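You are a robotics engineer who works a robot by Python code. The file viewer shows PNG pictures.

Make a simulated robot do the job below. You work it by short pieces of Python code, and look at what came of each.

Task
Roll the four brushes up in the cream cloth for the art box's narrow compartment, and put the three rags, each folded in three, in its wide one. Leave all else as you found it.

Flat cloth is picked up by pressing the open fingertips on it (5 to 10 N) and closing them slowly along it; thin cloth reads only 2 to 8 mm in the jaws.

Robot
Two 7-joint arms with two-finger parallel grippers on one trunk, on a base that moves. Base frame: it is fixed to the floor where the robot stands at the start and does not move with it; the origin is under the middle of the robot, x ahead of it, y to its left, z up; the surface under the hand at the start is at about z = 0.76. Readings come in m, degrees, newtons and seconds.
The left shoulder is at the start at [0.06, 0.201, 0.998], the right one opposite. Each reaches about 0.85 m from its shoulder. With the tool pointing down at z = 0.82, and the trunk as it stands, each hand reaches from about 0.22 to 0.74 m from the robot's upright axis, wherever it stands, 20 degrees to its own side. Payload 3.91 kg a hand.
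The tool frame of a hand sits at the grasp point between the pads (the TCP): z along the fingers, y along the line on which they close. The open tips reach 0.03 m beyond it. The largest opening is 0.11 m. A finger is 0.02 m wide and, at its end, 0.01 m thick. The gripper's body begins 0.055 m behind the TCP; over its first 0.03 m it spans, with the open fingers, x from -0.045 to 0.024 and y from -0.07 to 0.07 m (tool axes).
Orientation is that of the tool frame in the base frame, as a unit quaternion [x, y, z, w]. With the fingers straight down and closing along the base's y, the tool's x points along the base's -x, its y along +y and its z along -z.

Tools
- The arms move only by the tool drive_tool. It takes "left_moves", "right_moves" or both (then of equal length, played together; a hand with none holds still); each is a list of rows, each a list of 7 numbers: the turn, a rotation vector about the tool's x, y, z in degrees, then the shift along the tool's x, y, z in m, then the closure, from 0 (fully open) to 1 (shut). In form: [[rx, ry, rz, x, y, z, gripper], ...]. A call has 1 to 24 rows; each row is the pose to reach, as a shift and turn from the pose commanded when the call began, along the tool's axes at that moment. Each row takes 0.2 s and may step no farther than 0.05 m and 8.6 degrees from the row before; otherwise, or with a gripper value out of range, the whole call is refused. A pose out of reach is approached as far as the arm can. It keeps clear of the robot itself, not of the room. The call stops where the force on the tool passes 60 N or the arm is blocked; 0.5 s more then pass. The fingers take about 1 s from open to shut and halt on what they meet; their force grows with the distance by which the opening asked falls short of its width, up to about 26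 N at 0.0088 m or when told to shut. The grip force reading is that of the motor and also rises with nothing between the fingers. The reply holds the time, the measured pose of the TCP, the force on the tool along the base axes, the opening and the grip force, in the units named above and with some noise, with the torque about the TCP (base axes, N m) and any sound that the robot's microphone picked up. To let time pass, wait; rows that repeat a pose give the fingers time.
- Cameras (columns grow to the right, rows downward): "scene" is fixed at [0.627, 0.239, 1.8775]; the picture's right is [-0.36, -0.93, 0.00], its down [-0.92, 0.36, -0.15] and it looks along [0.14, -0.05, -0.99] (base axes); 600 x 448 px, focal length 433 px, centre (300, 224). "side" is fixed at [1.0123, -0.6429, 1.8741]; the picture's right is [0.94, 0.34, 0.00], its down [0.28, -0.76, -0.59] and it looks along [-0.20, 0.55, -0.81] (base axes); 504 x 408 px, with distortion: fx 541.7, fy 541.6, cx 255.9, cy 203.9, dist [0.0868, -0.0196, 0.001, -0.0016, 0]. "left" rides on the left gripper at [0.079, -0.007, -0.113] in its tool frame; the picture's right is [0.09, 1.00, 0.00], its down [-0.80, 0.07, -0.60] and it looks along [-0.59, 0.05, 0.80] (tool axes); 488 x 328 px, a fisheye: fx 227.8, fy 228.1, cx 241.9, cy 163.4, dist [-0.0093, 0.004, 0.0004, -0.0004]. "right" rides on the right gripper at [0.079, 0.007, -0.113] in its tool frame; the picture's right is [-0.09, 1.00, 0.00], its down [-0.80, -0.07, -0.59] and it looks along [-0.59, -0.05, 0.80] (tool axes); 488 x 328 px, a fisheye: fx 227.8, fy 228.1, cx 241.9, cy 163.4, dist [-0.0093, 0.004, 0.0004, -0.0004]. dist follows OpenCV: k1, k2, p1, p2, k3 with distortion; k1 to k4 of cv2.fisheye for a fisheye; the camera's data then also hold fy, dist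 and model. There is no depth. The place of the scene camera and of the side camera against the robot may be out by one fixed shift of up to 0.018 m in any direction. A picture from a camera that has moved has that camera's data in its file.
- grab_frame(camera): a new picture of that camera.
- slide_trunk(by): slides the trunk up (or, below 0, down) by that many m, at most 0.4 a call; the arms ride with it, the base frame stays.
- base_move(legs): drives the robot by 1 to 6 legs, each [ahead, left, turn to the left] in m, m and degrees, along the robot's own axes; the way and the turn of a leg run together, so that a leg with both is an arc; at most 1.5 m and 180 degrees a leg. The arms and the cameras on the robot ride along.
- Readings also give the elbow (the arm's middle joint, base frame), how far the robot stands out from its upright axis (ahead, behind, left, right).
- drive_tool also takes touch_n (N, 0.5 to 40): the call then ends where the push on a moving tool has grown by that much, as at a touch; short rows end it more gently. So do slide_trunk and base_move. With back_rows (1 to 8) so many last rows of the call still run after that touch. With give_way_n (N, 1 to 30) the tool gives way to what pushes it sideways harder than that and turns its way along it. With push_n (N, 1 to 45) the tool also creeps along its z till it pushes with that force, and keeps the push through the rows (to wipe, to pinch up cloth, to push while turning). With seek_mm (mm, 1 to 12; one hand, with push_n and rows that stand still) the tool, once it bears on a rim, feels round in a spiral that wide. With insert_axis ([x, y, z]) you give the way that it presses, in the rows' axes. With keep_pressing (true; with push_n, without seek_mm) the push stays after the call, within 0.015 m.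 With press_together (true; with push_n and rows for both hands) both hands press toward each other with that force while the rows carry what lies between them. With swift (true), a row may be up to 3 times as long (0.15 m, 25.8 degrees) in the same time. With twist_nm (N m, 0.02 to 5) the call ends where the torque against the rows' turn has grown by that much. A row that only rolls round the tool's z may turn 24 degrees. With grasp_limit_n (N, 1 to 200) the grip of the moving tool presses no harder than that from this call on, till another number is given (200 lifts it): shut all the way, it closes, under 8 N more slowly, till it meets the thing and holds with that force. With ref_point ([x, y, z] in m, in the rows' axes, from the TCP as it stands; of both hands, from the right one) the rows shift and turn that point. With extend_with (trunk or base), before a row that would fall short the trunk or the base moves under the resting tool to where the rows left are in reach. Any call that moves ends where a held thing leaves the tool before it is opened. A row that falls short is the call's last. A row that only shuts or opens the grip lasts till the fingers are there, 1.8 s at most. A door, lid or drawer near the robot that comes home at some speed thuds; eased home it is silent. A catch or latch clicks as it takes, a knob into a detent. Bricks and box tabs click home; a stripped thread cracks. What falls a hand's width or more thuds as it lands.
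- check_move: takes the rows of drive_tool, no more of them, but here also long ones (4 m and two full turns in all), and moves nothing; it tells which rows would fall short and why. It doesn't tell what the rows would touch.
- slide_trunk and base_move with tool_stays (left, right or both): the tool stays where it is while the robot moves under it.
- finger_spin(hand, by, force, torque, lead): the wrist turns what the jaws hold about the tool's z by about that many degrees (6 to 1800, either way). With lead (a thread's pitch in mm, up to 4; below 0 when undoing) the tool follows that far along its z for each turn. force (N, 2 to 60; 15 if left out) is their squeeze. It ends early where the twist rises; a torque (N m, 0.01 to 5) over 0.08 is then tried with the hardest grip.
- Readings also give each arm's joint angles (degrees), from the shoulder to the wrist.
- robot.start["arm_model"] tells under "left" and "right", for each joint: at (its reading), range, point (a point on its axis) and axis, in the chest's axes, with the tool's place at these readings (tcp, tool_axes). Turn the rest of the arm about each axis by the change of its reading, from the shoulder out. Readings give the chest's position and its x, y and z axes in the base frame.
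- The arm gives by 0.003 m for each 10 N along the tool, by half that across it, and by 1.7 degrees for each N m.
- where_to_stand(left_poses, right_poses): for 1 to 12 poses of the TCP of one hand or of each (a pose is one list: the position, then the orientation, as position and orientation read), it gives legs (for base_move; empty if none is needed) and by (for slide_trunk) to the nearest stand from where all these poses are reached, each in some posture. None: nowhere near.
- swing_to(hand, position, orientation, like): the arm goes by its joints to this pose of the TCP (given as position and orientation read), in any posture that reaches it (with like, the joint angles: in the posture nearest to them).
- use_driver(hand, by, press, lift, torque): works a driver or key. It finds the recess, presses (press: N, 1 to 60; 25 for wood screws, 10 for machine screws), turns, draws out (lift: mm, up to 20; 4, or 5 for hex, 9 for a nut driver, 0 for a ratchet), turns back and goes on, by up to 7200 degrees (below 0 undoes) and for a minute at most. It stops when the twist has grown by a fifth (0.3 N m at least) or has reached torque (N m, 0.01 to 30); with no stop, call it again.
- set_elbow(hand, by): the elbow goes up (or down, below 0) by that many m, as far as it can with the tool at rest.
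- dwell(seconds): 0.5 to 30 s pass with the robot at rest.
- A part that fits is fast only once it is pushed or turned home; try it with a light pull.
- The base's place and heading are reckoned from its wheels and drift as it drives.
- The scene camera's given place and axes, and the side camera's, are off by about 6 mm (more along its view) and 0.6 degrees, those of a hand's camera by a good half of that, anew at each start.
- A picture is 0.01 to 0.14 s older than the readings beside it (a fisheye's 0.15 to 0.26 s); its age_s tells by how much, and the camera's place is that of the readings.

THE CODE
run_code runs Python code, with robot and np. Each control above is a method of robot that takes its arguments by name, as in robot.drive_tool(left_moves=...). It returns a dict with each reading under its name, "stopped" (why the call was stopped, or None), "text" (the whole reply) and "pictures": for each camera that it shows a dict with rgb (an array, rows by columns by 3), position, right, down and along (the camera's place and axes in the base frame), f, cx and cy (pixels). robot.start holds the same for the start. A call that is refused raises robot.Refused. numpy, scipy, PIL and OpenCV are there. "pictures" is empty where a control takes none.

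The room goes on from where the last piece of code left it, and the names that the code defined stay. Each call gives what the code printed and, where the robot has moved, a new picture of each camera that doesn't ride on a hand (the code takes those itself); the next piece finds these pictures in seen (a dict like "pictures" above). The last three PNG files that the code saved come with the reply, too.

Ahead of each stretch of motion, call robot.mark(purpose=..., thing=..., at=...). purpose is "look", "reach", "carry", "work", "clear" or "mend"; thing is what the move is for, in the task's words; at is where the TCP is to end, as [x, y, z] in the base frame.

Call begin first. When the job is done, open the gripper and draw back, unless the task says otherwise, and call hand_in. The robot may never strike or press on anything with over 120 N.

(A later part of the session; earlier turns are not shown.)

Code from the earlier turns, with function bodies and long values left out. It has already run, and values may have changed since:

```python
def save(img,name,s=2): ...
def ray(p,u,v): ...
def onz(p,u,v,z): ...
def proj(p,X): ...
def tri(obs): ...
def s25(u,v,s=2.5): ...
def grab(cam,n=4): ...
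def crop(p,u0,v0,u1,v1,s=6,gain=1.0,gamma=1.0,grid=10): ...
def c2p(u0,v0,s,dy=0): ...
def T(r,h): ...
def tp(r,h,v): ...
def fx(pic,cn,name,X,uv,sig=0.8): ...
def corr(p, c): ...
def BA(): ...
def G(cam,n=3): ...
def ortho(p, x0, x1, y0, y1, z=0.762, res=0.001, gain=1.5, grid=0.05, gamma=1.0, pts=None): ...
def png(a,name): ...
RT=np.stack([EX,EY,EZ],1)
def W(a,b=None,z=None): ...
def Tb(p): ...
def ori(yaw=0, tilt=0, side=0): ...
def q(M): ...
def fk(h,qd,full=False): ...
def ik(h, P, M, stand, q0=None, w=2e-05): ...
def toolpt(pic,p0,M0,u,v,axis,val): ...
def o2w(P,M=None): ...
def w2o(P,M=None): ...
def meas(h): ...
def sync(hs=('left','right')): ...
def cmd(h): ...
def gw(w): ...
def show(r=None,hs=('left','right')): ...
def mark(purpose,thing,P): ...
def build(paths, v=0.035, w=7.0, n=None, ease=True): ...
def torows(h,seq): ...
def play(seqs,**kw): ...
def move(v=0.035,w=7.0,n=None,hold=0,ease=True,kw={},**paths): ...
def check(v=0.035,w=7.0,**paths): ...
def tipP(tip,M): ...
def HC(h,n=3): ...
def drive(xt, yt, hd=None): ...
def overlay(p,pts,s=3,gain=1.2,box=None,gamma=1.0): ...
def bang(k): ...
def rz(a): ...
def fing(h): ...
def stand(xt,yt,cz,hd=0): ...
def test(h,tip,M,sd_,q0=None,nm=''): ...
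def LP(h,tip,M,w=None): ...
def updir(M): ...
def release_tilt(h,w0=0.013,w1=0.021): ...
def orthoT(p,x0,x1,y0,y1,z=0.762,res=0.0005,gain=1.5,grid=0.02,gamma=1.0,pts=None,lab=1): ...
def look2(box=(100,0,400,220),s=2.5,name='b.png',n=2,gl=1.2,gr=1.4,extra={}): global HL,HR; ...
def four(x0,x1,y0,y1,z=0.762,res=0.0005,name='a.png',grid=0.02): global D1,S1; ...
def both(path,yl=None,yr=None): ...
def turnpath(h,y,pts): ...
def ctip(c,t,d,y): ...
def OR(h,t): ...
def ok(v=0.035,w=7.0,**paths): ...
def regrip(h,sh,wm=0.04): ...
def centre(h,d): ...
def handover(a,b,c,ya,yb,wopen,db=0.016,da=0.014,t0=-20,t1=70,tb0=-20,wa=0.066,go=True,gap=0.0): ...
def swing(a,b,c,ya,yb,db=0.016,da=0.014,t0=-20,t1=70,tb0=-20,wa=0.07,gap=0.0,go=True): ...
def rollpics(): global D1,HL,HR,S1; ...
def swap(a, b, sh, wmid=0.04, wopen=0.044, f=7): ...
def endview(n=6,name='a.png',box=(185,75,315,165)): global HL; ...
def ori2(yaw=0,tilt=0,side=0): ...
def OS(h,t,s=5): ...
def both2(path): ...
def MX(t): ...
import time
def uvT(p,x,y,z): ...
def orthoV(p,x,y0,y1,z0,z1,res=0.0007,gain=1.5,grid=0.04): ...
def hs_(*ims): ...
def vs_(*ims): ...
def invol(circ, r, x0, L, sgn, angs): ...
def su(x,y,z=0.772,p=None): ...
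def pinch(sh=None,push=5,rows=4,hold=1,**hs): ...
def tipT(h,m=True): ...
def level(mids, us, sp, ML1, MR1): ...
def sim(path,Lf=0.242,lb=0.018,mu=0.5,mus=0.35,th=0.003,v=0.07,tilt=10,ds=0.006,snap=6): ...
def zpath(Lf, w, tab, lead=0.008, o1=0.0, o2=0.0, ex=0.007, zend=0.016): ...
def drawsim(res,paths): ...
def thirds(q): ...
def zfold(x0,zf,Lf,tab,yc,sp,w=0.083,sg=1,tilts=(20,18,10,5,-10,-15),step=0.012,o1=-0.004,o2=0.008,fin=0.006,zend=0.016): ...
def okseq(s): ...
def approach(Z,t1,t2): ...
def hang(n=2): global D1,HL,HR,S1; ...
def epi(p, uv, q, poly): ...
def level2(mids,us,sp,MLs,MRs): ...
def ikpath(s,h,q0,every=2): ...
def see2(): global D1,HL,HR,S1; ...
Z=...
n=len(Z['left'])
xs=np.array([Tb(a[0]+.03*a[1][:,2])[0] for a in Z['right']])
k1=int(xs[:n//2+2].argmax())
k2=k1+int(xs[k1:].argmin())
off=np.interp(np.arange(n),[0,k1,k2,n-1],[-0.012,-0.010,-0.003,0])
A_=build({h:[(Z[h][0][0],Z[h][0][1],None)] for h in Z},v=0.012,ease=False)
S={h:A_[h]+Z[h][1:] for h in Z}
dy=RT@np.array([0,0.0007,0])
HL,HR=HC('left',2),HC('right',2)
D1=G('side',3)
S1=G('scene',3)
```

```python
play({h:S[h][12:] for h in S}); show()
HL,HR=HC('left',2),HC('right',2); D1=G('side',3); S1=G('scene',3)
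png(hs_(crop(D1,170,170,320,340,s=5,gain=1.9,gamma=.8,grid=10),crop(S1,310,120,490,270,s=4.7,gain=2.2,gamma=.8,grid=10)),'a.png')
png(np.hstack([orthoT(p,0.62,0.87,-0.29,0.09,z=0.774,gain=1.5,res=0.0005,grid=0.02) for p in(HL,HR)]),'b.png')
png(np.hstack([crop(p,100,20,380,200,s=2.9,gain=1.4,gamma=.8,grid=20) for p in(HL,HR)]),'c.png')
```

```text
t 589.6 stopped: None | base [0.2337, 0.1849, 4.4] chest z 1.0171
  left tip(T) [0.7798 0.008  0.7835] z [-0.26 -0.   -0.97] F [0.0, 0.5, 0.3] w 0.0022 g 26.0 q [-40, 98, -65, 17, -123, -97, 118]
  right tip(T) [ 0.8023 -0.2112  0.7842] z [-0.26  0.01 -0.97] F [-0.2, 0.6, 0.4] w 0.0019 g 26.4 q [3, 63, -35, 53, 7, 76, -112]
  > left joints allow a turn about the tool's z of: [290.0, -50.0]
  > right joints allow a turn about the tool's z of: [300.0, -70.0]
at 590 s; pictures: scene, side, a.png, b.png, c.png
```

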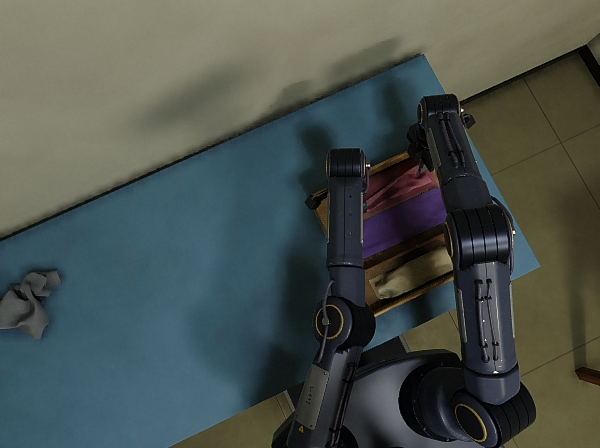

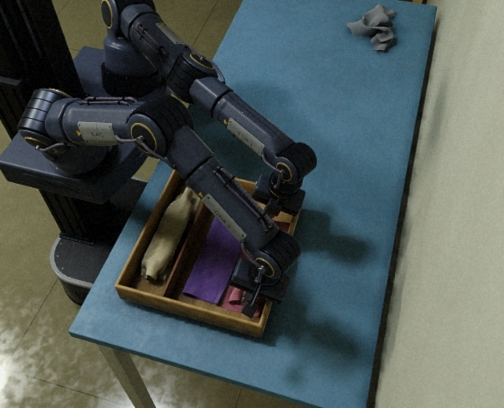

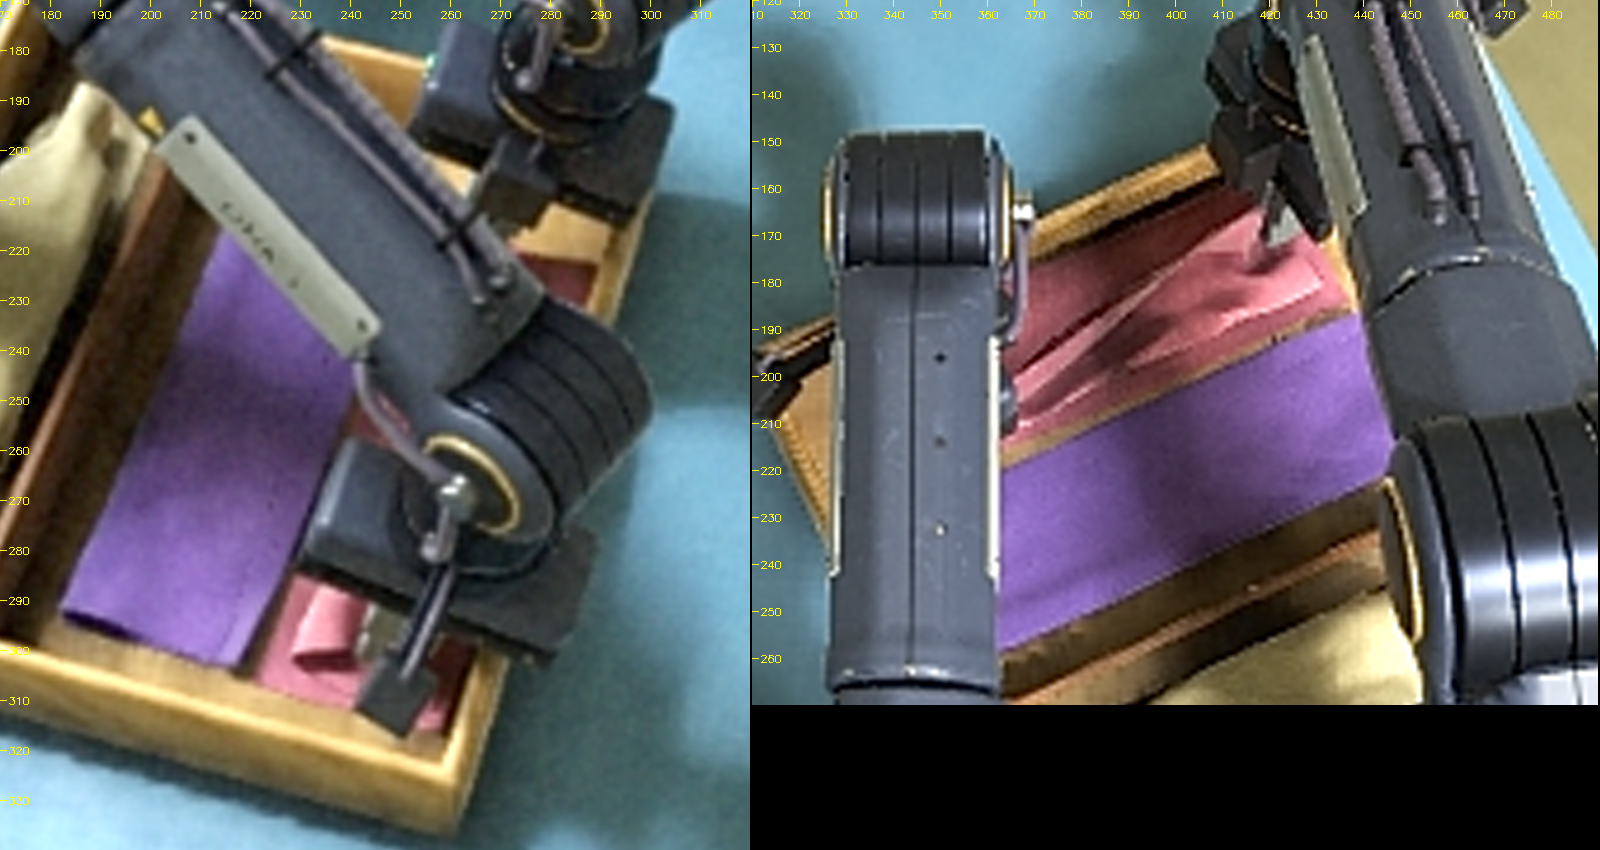

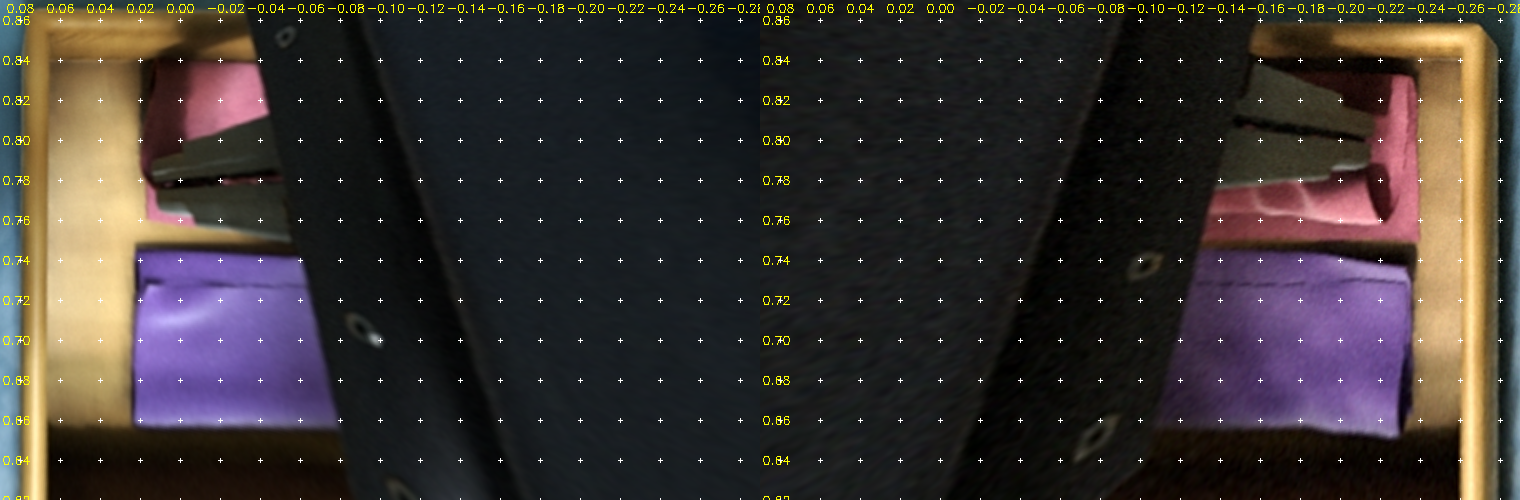

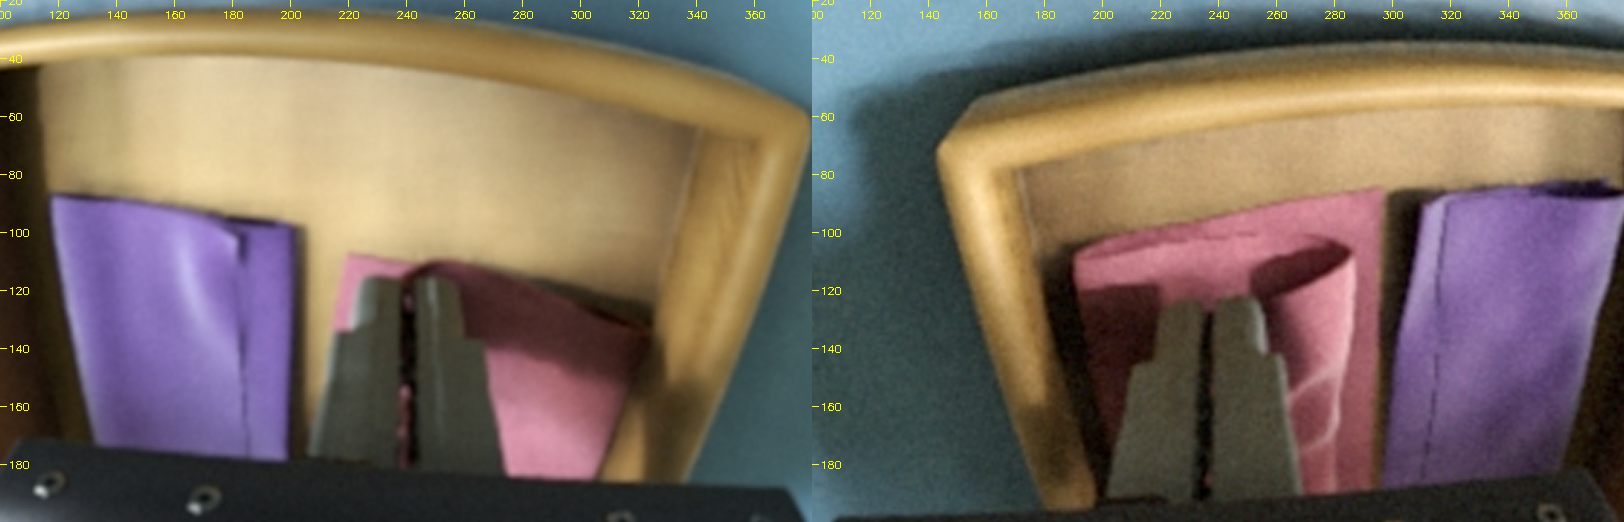

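```python
tl,tr=tipT('left',False),tipT('right',False)
mark('clear','pink rag',W(0.79,-0.21,0.90))
move(left=[LP('left',(tl[0]+0.006,tl[1],0.784),ori2(-90,-13,0),0.013)],right=[LP('right',(tr[0]+0.005,tr[1],0.784),ori2(90,-13,0),0.011)],n=2,hold=2)
pl=[LP('left',(0.803,0.008,0.784),ori2(-90,-5,0),None),LP('left',(0.816,0.010,0.790),ori2(-90,2,0),None),LP('left',(0.812,0.016,0.825),ori2(-90,6,0),None),LP('left',(0.79,0.04,0.88),ori2(-90,8,0),None)]
pr=[LP('right',(0.812,-0.213,0.785),ori2(90,-6,0),None),LP('right',(0.818,-0.214,0.793),ori2(90,1,0),None),LP('right',(0.812,-0.216,0.828),ori2(90,6,0),None),LP('right',(0.79,-0.23,0.88),ori2(90,8,0),None)]
if ok(left=pl,right=pr,v=[0.008,0.008,0.018,0.03]):
    move(left=pl,right=pr,v=[0.008,0.008,0.018,0.03]); show()
time.sleep(1.0)
HL,HR=HC('left',3),HC('right',3); D1=G('side',3); S1=G('scene',3)
png(hs_(crop(D1,170,170,320,340,s=5,gain=1.9,gamma=.8,grid=10),crop(S1,310,120,490,270,s=4.7,gain=2.2,gamma=.8,grid=10)),'a.png')
png(np.hstack([orthoT(p,0.62,0.87,-0.29,0.09,z=0.774,gain=1.5,res=0.0005,grid=0.02) for p in(HL,HR)]),'b.png')
png(np.hstack([crop(p,100,20,380,200,s=2.9,gain=1.4,gamma=.8,grid=20) for p in(HL,HR)]),'c.png')
```

```text
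9 rows: every row is in reach
t 593.2 stopped: None | base [0.2337, 0.1849, 4.4] chest z 1.0173
  left tip(T) [0.7907 0.0407 0.88  ] z [ 0.14 -0.   -0.99] F [-0.3, 0.7, 0.3] w 0.0132 g 0.1 q [-64, 84, -73, 59, -126, -74, 101]
  right tip(T) [ 0.7905 -0.2289  0.8807] z [ 0.14  0.   -0.99] F [0.0, 0.3, -0.1] w 0.0108 g 0.1 q [-4, 38, -36, 80, 8, 52, -118]
  > left joints allow a turn about the tool's z of: [290.0, -70.0]
  > right joints allow a turn about the tool's z of: [190.0, -80.0]
at 593 s; pictures: scene, side, a.png, b.png, c.png
```

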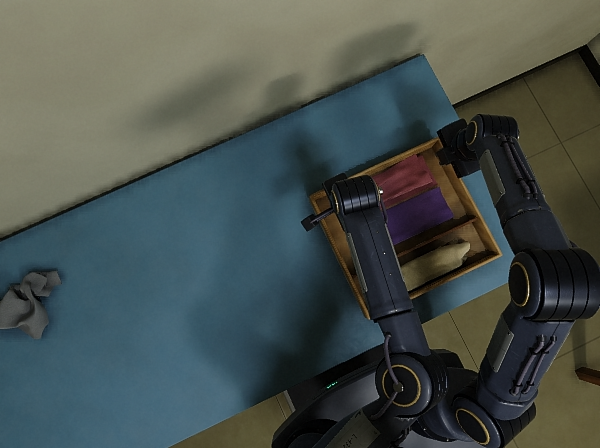

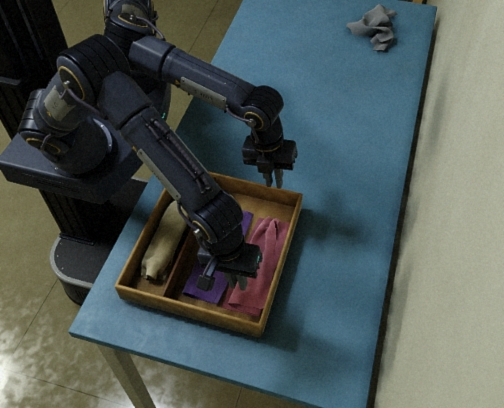

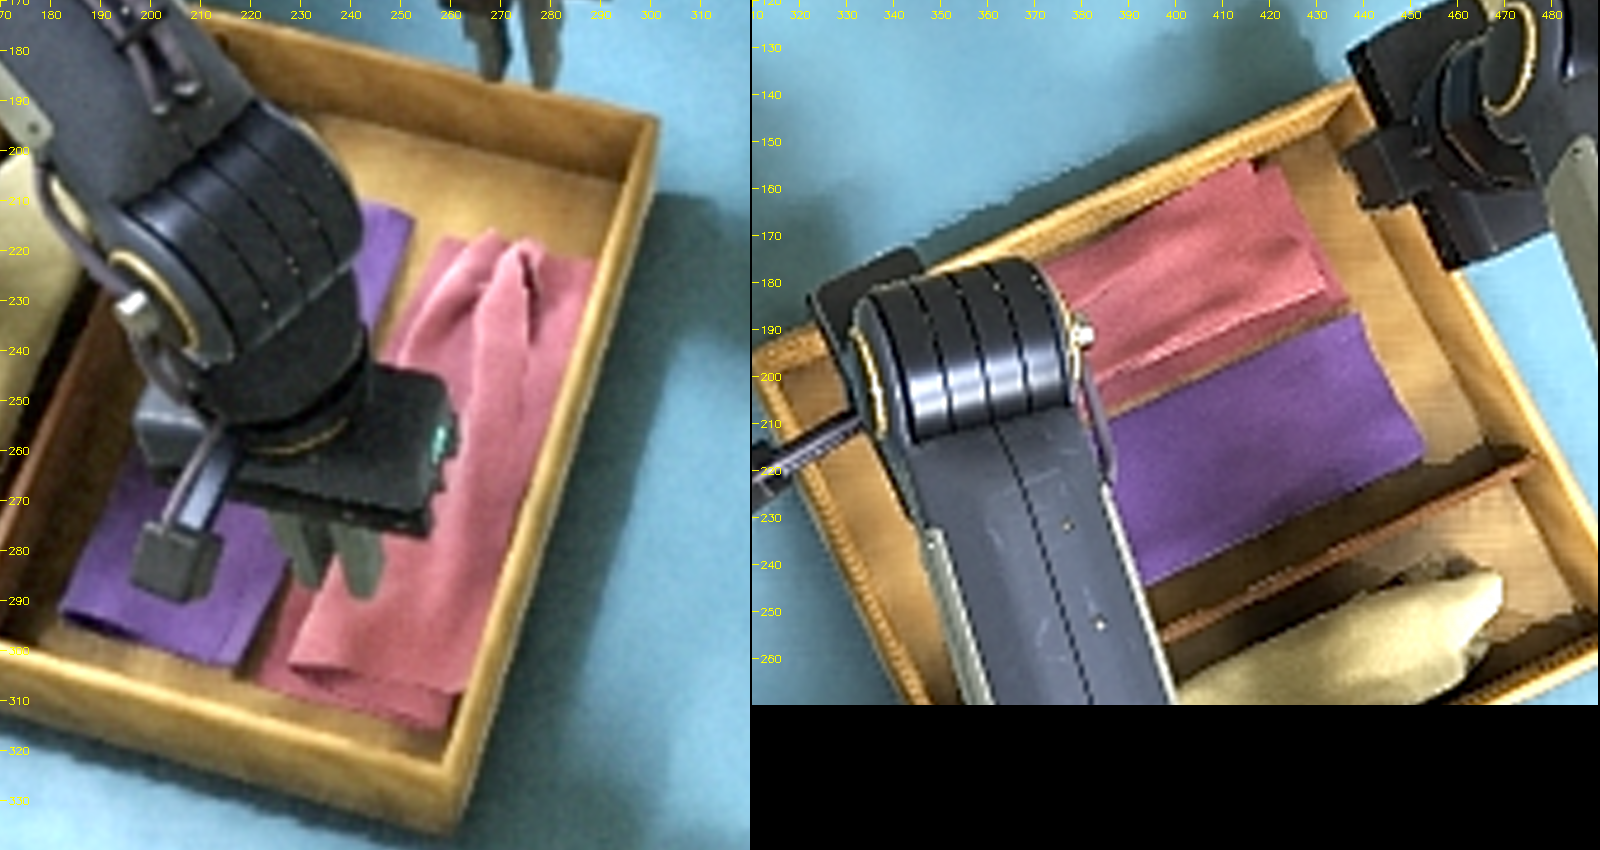

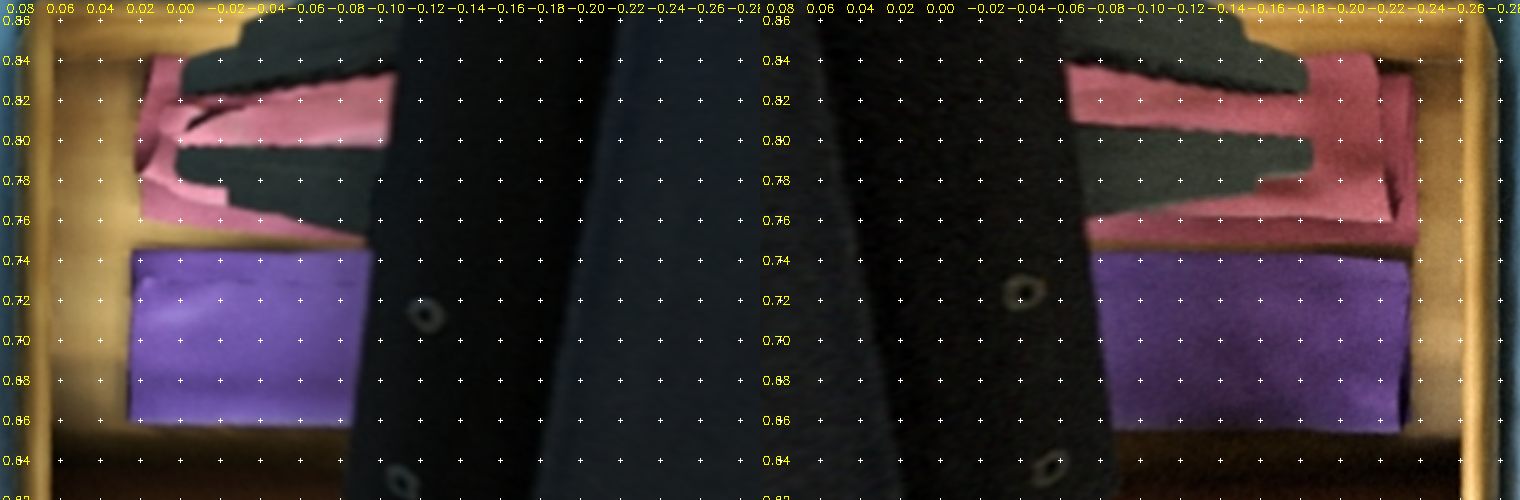

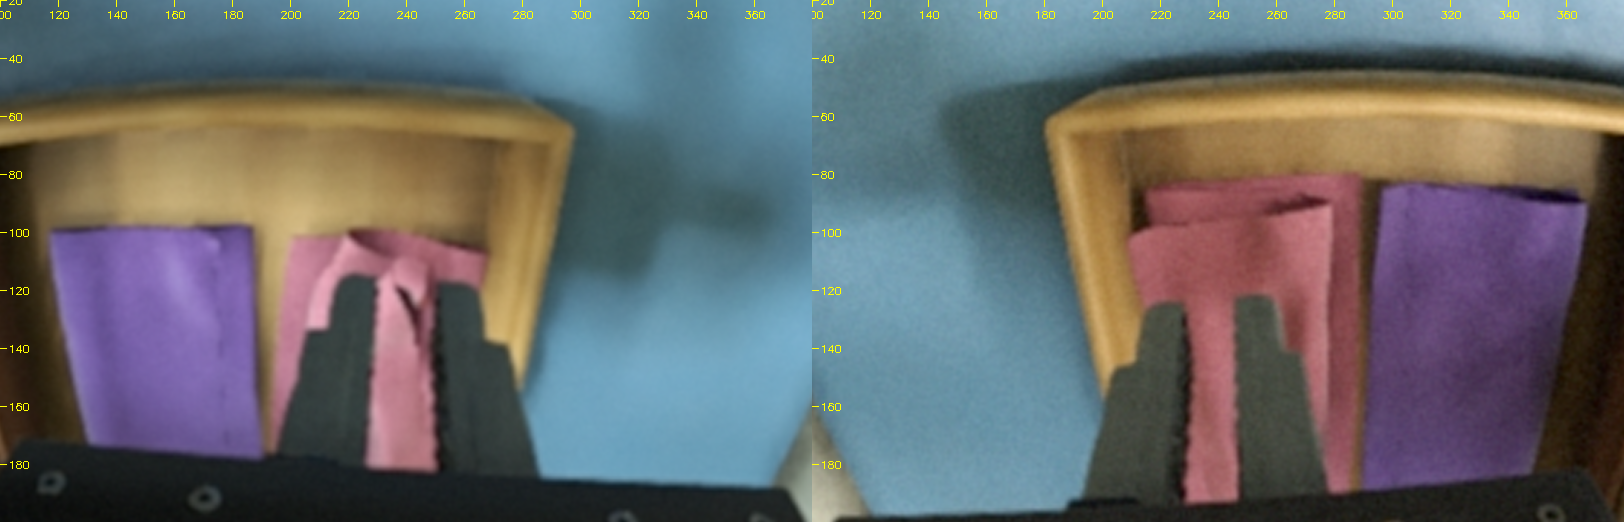

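```python
HL=HC('left',6); D1=G('side',8)
png(hs_(crop(HL,195,90,280,175,s=10,gain=1.4,gamma=1.0,grid=10),crop(D1,240,205,300,280,s=11.3,gain=1.7,gamma=1.0,grid=10)),'a.png')
png(orthoT(D1,0.73,0.86,-0.26,0.05,z=0.778,gain=1.7,res=0.00022,grid=0.02),'b.png')
```

```text
at 593 s; pictures: a.png, b.png
```

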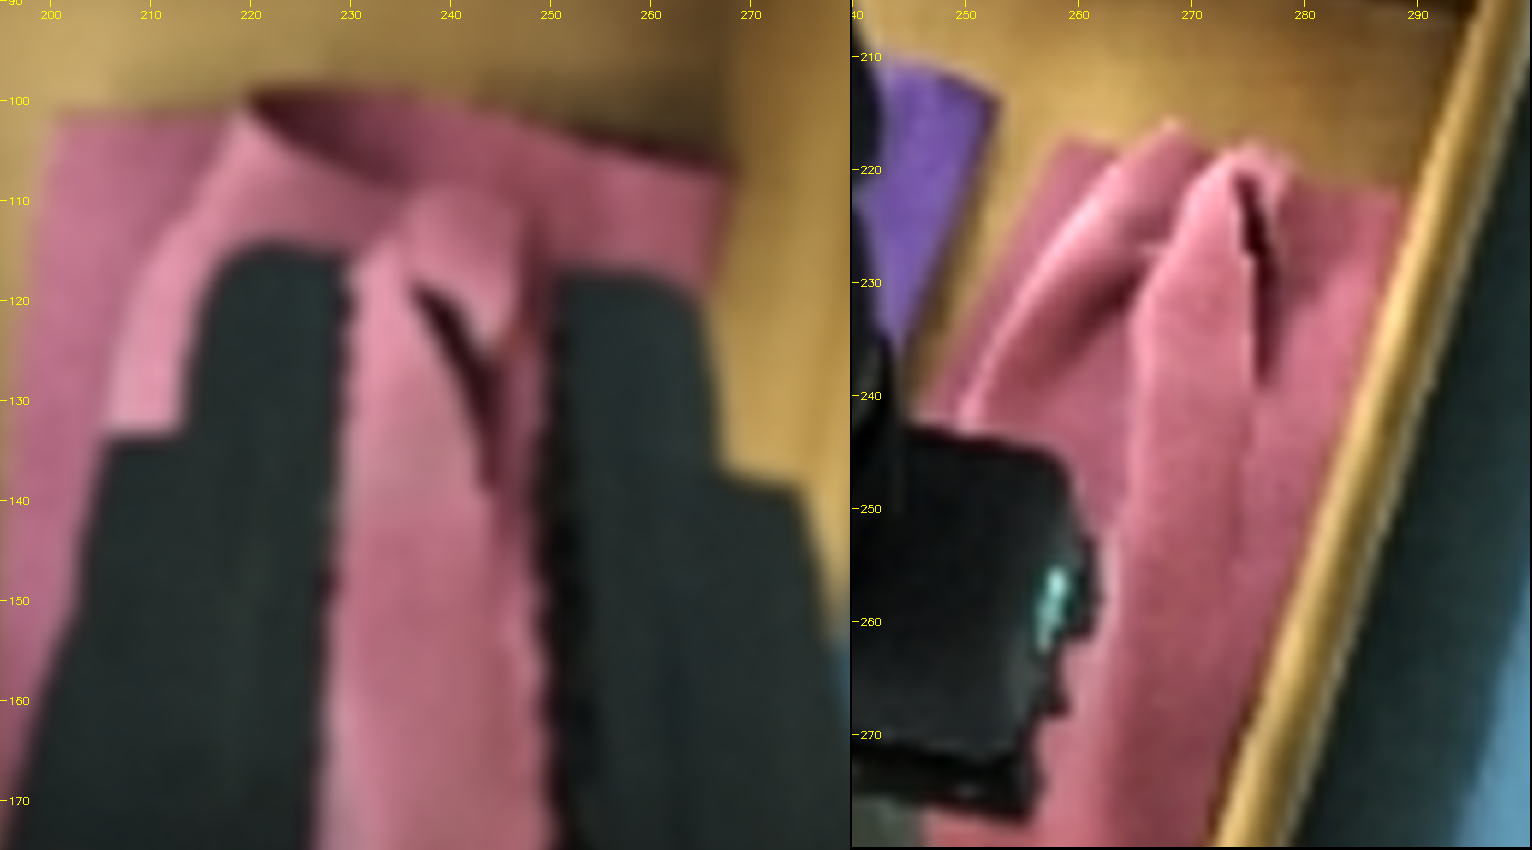

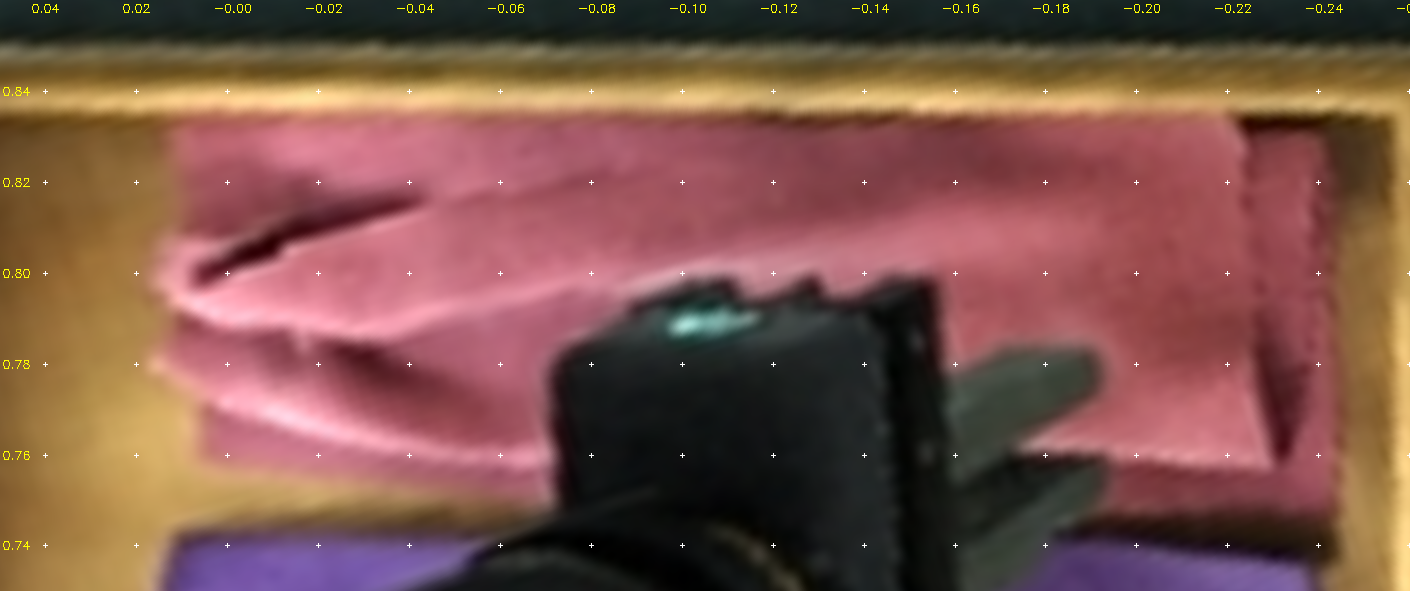

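```python
for nm,ob in (('slit top',[(HL,236,118.5),(D1,274,220.3)]),('slit bottom',[(HL,244,139),(D1,276.5,239)]),('fold end',[(HL,219.5,100),(D1,268.3,216)]),('layer1 corner',[(HL,200.5,101.5),(D1,258.5,217.5)]),('apex',[(HL,238,108.5),(D1,276,217.5)]),('tip',[(HL,244,126),(D1,277.5,227)]),('tipb',[(HL,247,112),(D1,279,220)]),('ridge',[(HL,229.5,118),(D1,268.5,224)])):
    X,e=tri(ob); print(nm,Tb(X).round(4),e)
print(HL['position'],Tb(HL['position']))
```

```text
slit top [0.8002 0.0026 0.7863] [0.0022, 0.0022]
slit bottom [ 0.8168 -0.0358  0.7681] [0.0014, 0.0014]
fold end [0.7812 0.0201 0.7722] [0.0021, 0.0021]
layer1 corner [0.7583 0.0146 0.7634] [0.0026, 0.0026]
apex [0.8022 0.014  0.7832] [0.0021, 0.0021]
tip [ 0.8121 -0.01    0.7806] [0.0017, 0.0017]
tipb [0.812  0.0095 0.7832] [0.0032, 0.0032]
ridge [ 0.7913 -0.0031  0.7745] [0.005, 0.005]
[0.75512124 0.16870206 1.02387849] [0.76483892 0.11700381 1.02387849]
at 593 s; pictures: none, as the robot has not moved
```

```python
Mp=ori2(-90,-4,0)
mark('reach','pink rag',W(0.803,0.004,0.809))
pl=[LP('left',(0.803,0.006,0.812),Mp,0.027),LP('left',(0.803,0.004,0.7795),Mp,0.027)]
if ok(left=pl,v=[0.025,0.012]):
    move(left=pl,v=[0.025,0.012]); show(hs=('left',))
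HL=HC('left',3); D1=G('side',3)
png(hs_(crop(HL,170,70,320,180,s=6,gain=1.4,gamma=.9,grid=10),crop(D1,240,190,300,280,s=7.3,gain=1.7,gamma=1.0,grid=10)),'a.png')
```

```text
7 rows: every row is in reach
t 595.1 stopped: None | base [0.2337, 0.1849, 4.4] chest z 1.0173
  left tip(T) [0.8039 0.0035 0.7791] z [-0.07 -0.   -1.  ] F [-0.1, 0.5, 0.4] w 0.0273 g 0.0 q [-47, 97, -68, 29, -124, -84, 113]
  > left joints allow a turn about the tool's z of: [290.0, -60.0]
at 595 s; pictures: scene, side, a.png
```

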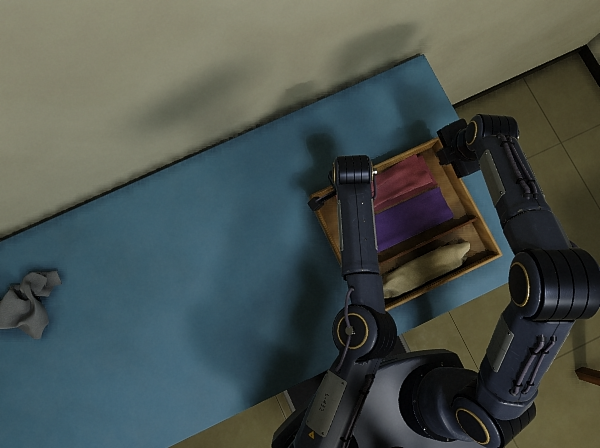

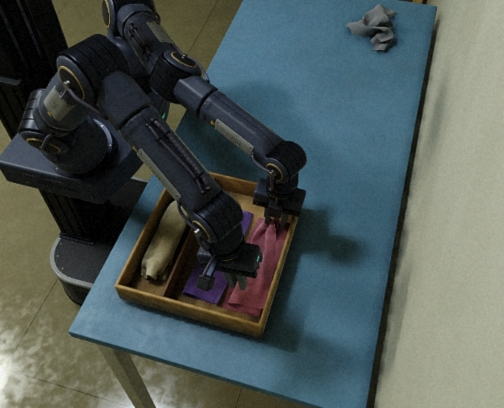

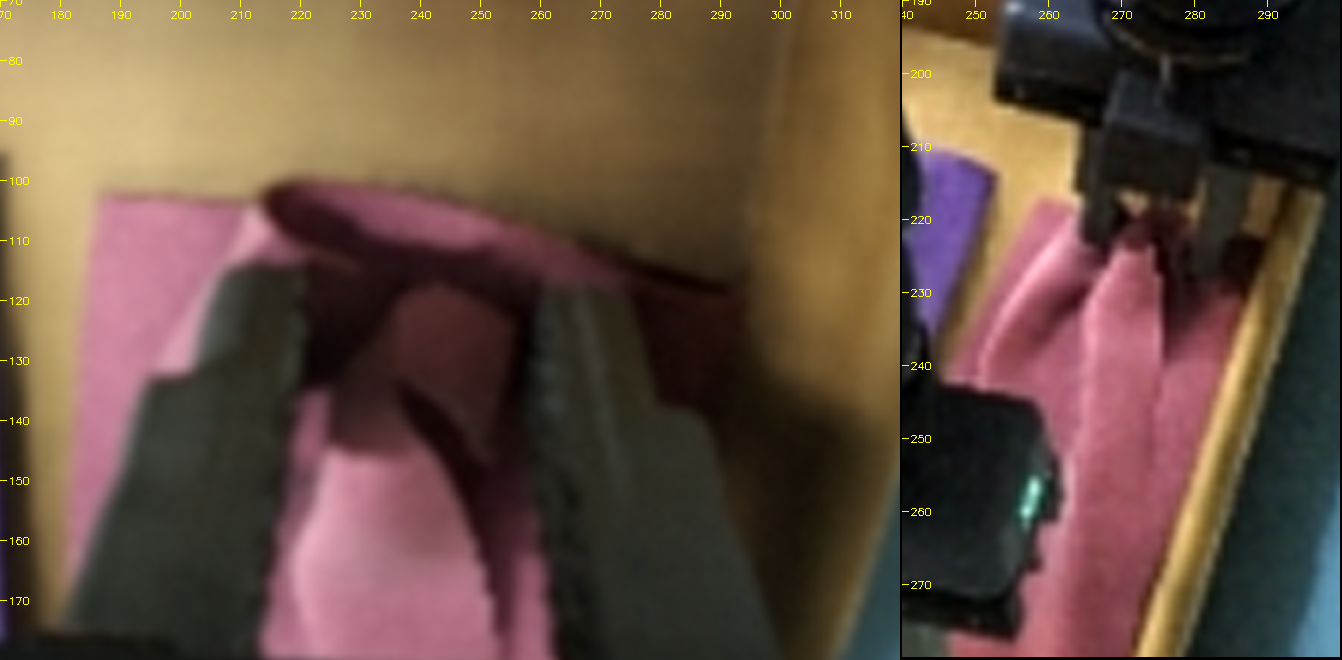

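```python
mark('work','pink rag',W(0.82,0.009,0.812))
move(left=[(None,None,0.0)],n=1); show(hs=('left',))
pl=[LP('left',(0.814,0.007,0.787),ori2(-90,6,0),None),LP('left',(0.8285,0.010,0.782),ori2(-90,17,0),None)]
if ok(left=pl,v=0.007):
    move(left=pl,v=0.007); show(hs=('left',))
HL=HC('left',3); D1=G('side',3); HR=HC('right',3)
png(hs_(crop(HL,150,70,320,180,s=6,gain=1.4,gamma=.9,grid=10),crop(D1,230,190,300,280,s=7.3,gain=1.7,gamma=1.0,grid=10)),'a.png')
png(np.hstack([orthoT(p,0.62,0.87,-0.29,0.09,z=0.774,gain=1.5,res=0.0005,grid=0.02) for p in(HL,D1)]),'b.png')
```

```text
t 596.0 stopped: None | base [0.2337, 0.1849, 4.4] chest z 1.0173
  left tip(T) [0.8036 0.0042 0.7792] z [-0.07  0.   -1.  ] F [0.2, 0.7, 0.6] w 0.003 g 26.4 q [-47, 97, -68, 30, -124, -84, 113]
  > left joints allow a turn about the tool's z of: [290.0, -60.0]
5 rows: every row is in reach
t 597.4 stopped: None | base [0.2337, 0.1849, 4.4] chest z 1.0173
  left tip(T) [0.829  0.01   0.7822] z [ 0.3   0.   -0.96] F [-0.2, 0.5, 0.7] w 0.003 g 25.7 q [-62, 96, -72, 55, -121, -58, 105]
  > left joints allow a turn about the tool's z of: [290.0, -70.0]
at 597 s; pictures: scene, side, a.png, b.png
```

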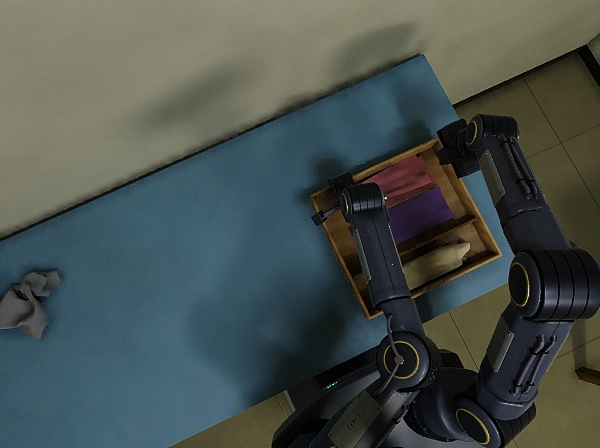

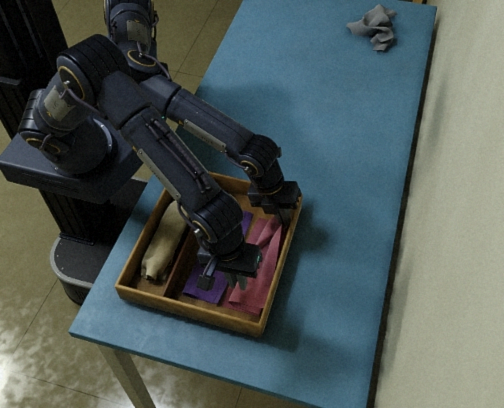

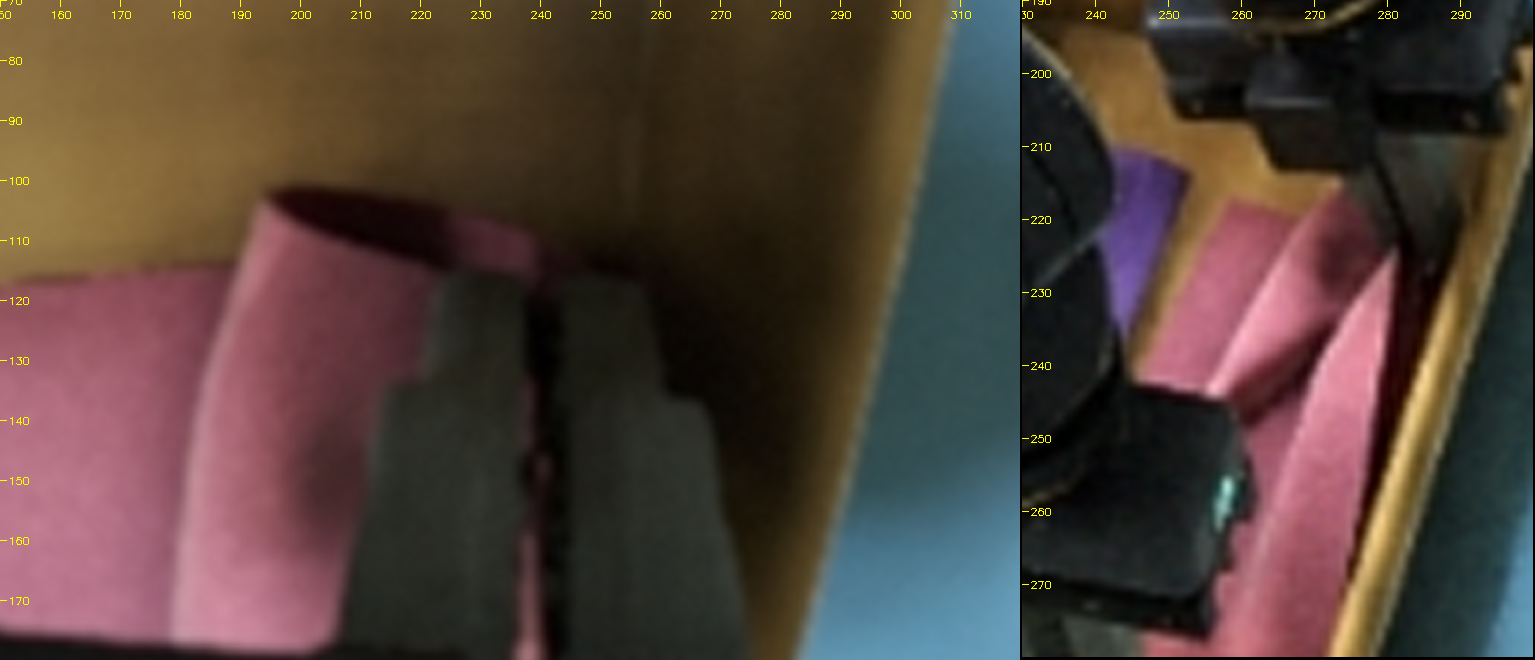

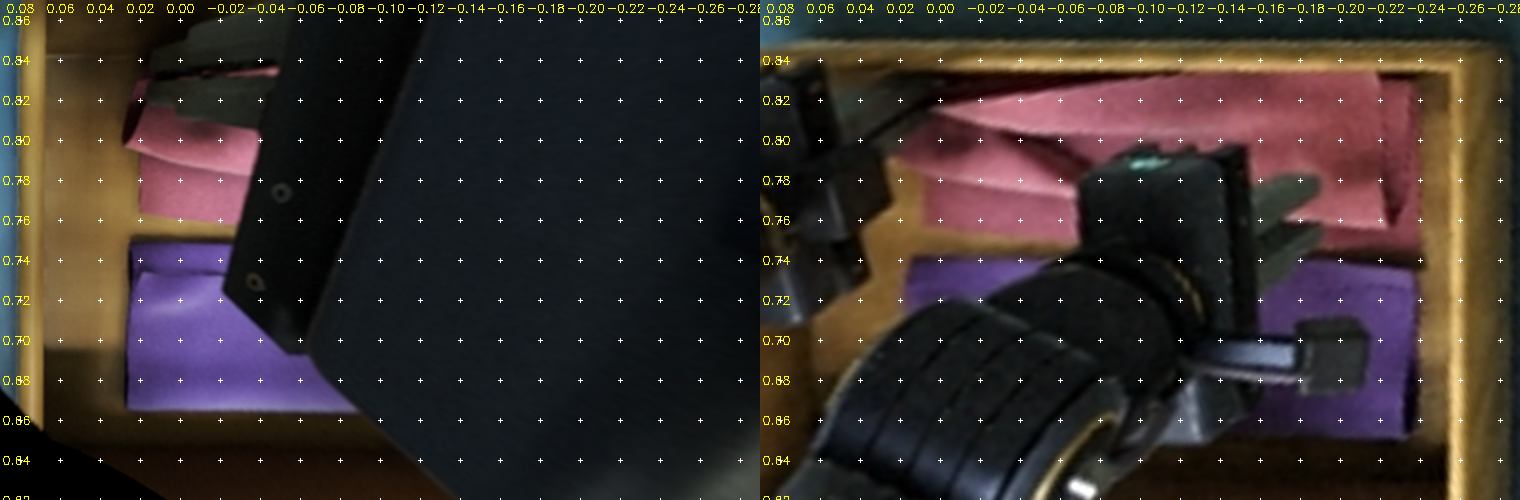

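```python
mark('mend','pink rag',W(0.775,0.0,0.85))
pl=[LP('left',(0.808,0.004,0.808),ori2(-90,10,0),None),LP('left',(0.775,0.000,0.826),ori2(-90,3,0),None)]
if ok(left=pl,v=0.011):
    move(left=pl,v=0.011); show(hs=('left',))
time.sleep(0.5)
HL=HC('left',3); D1=G('side',8); HR=HC('right',3)
png(hs_(crop(HL,170,70,320,180,s=6,gain=1.4,gamma=.9,grid=10),crop(D1,235,185,300,265,s=10,gain=1.7,gamma=1.0,grid=10)),'a.png')
```

```text
8 rows: every row is in reach
t 599.4 stopped: None | base [0.2337, 0.1849, 4.4] chest z 1.0173
  left tip(T) [7.757e-01 4.000e-04 8.254e-01] z [ 0.05 -0.   -1.  ] F [0.3, 0.7, 0.3] w 0.003 g 25.8 q [-62, 90, -70, 51, -124, -76, 107]
  > left joints allow a turn about the tool's z of: [290.0, -60.0]
at 599 s; pictures: scene, side, a.png
```

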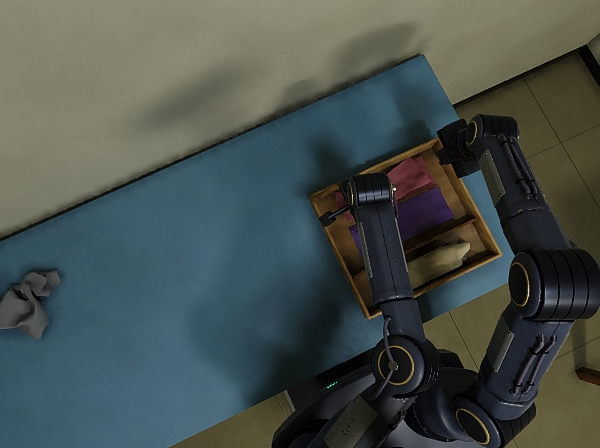

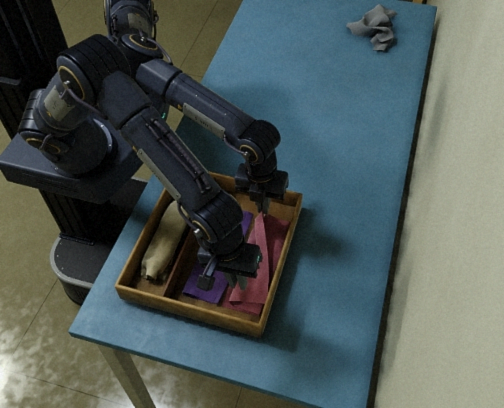

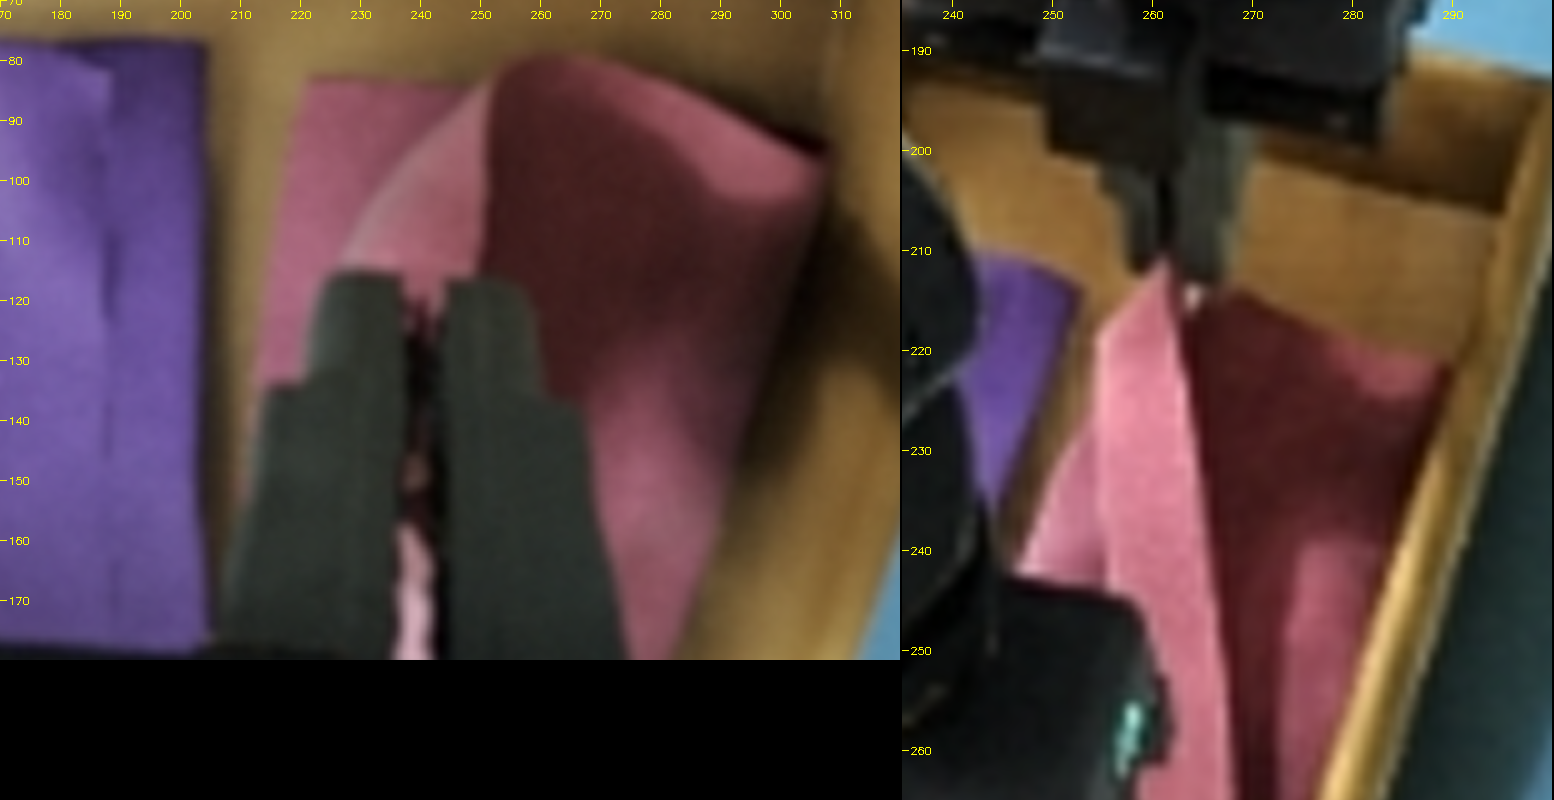

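```python
mark('mend','pink rag',W(0.797,0.006,0.815))
pl=[LP('left',(0.757,0.003,0.802),ori2(-90,0,0),None),LP('left',(0.778,0.005,0.789),ori2(-90,-3,0),None),LP('left',(0.796,0.006,0.783),ori2(-90,-4,0),None)]
if ok(left=pl,v=0.011):
    move(left=pl,v=0.011)
    move(left=[(None,None,0.013)],n=1)
    move(left=[LP('left',(0.795,0.002,0.803),ori2(-90,-2,0),0.02),LP('left',(0.788,-0.02,0.822),ori2(-90,0,0),0.024)],v=0.012); show(hs=('left',))
time.sleep(0.6)
HL=HC('left',4); D1=G('side',8); HR=HC('right',3)
png(hs_(crop(HL,170,50,320,180,s=6,gain=1.4,gamma=.9,grid=10),crop(D1,235,195,300,275,s=10,gain=1.7,gamma=1.0,grid=10)),'a.png')
png(np.hstack([orthoT(p,0.73,0.86,-0.12,0.05,z=0.779,gain=1.6,res=0.00022,grid=0.02) for p in(HL,D1)]),'b.png')
```

```text
8 rows: every row is in reach
t 603.8 stopped: None | base [0.2337, 0.1849, 4.4] chest z 1.0167
  left tip(T) [ 0.7887 -0.0202  0.822 ] z [-0.  0. -1.] F [0.1, 0.9, 0.1] w 0.0251 g 0.0 q [-54, 93, -68, 35, -126, -83, 114]
  > left joints allow a turn about the tool's z of: [290.0, -60.0]
at 604 s; pictures: scene, side, a.png, b.png
```

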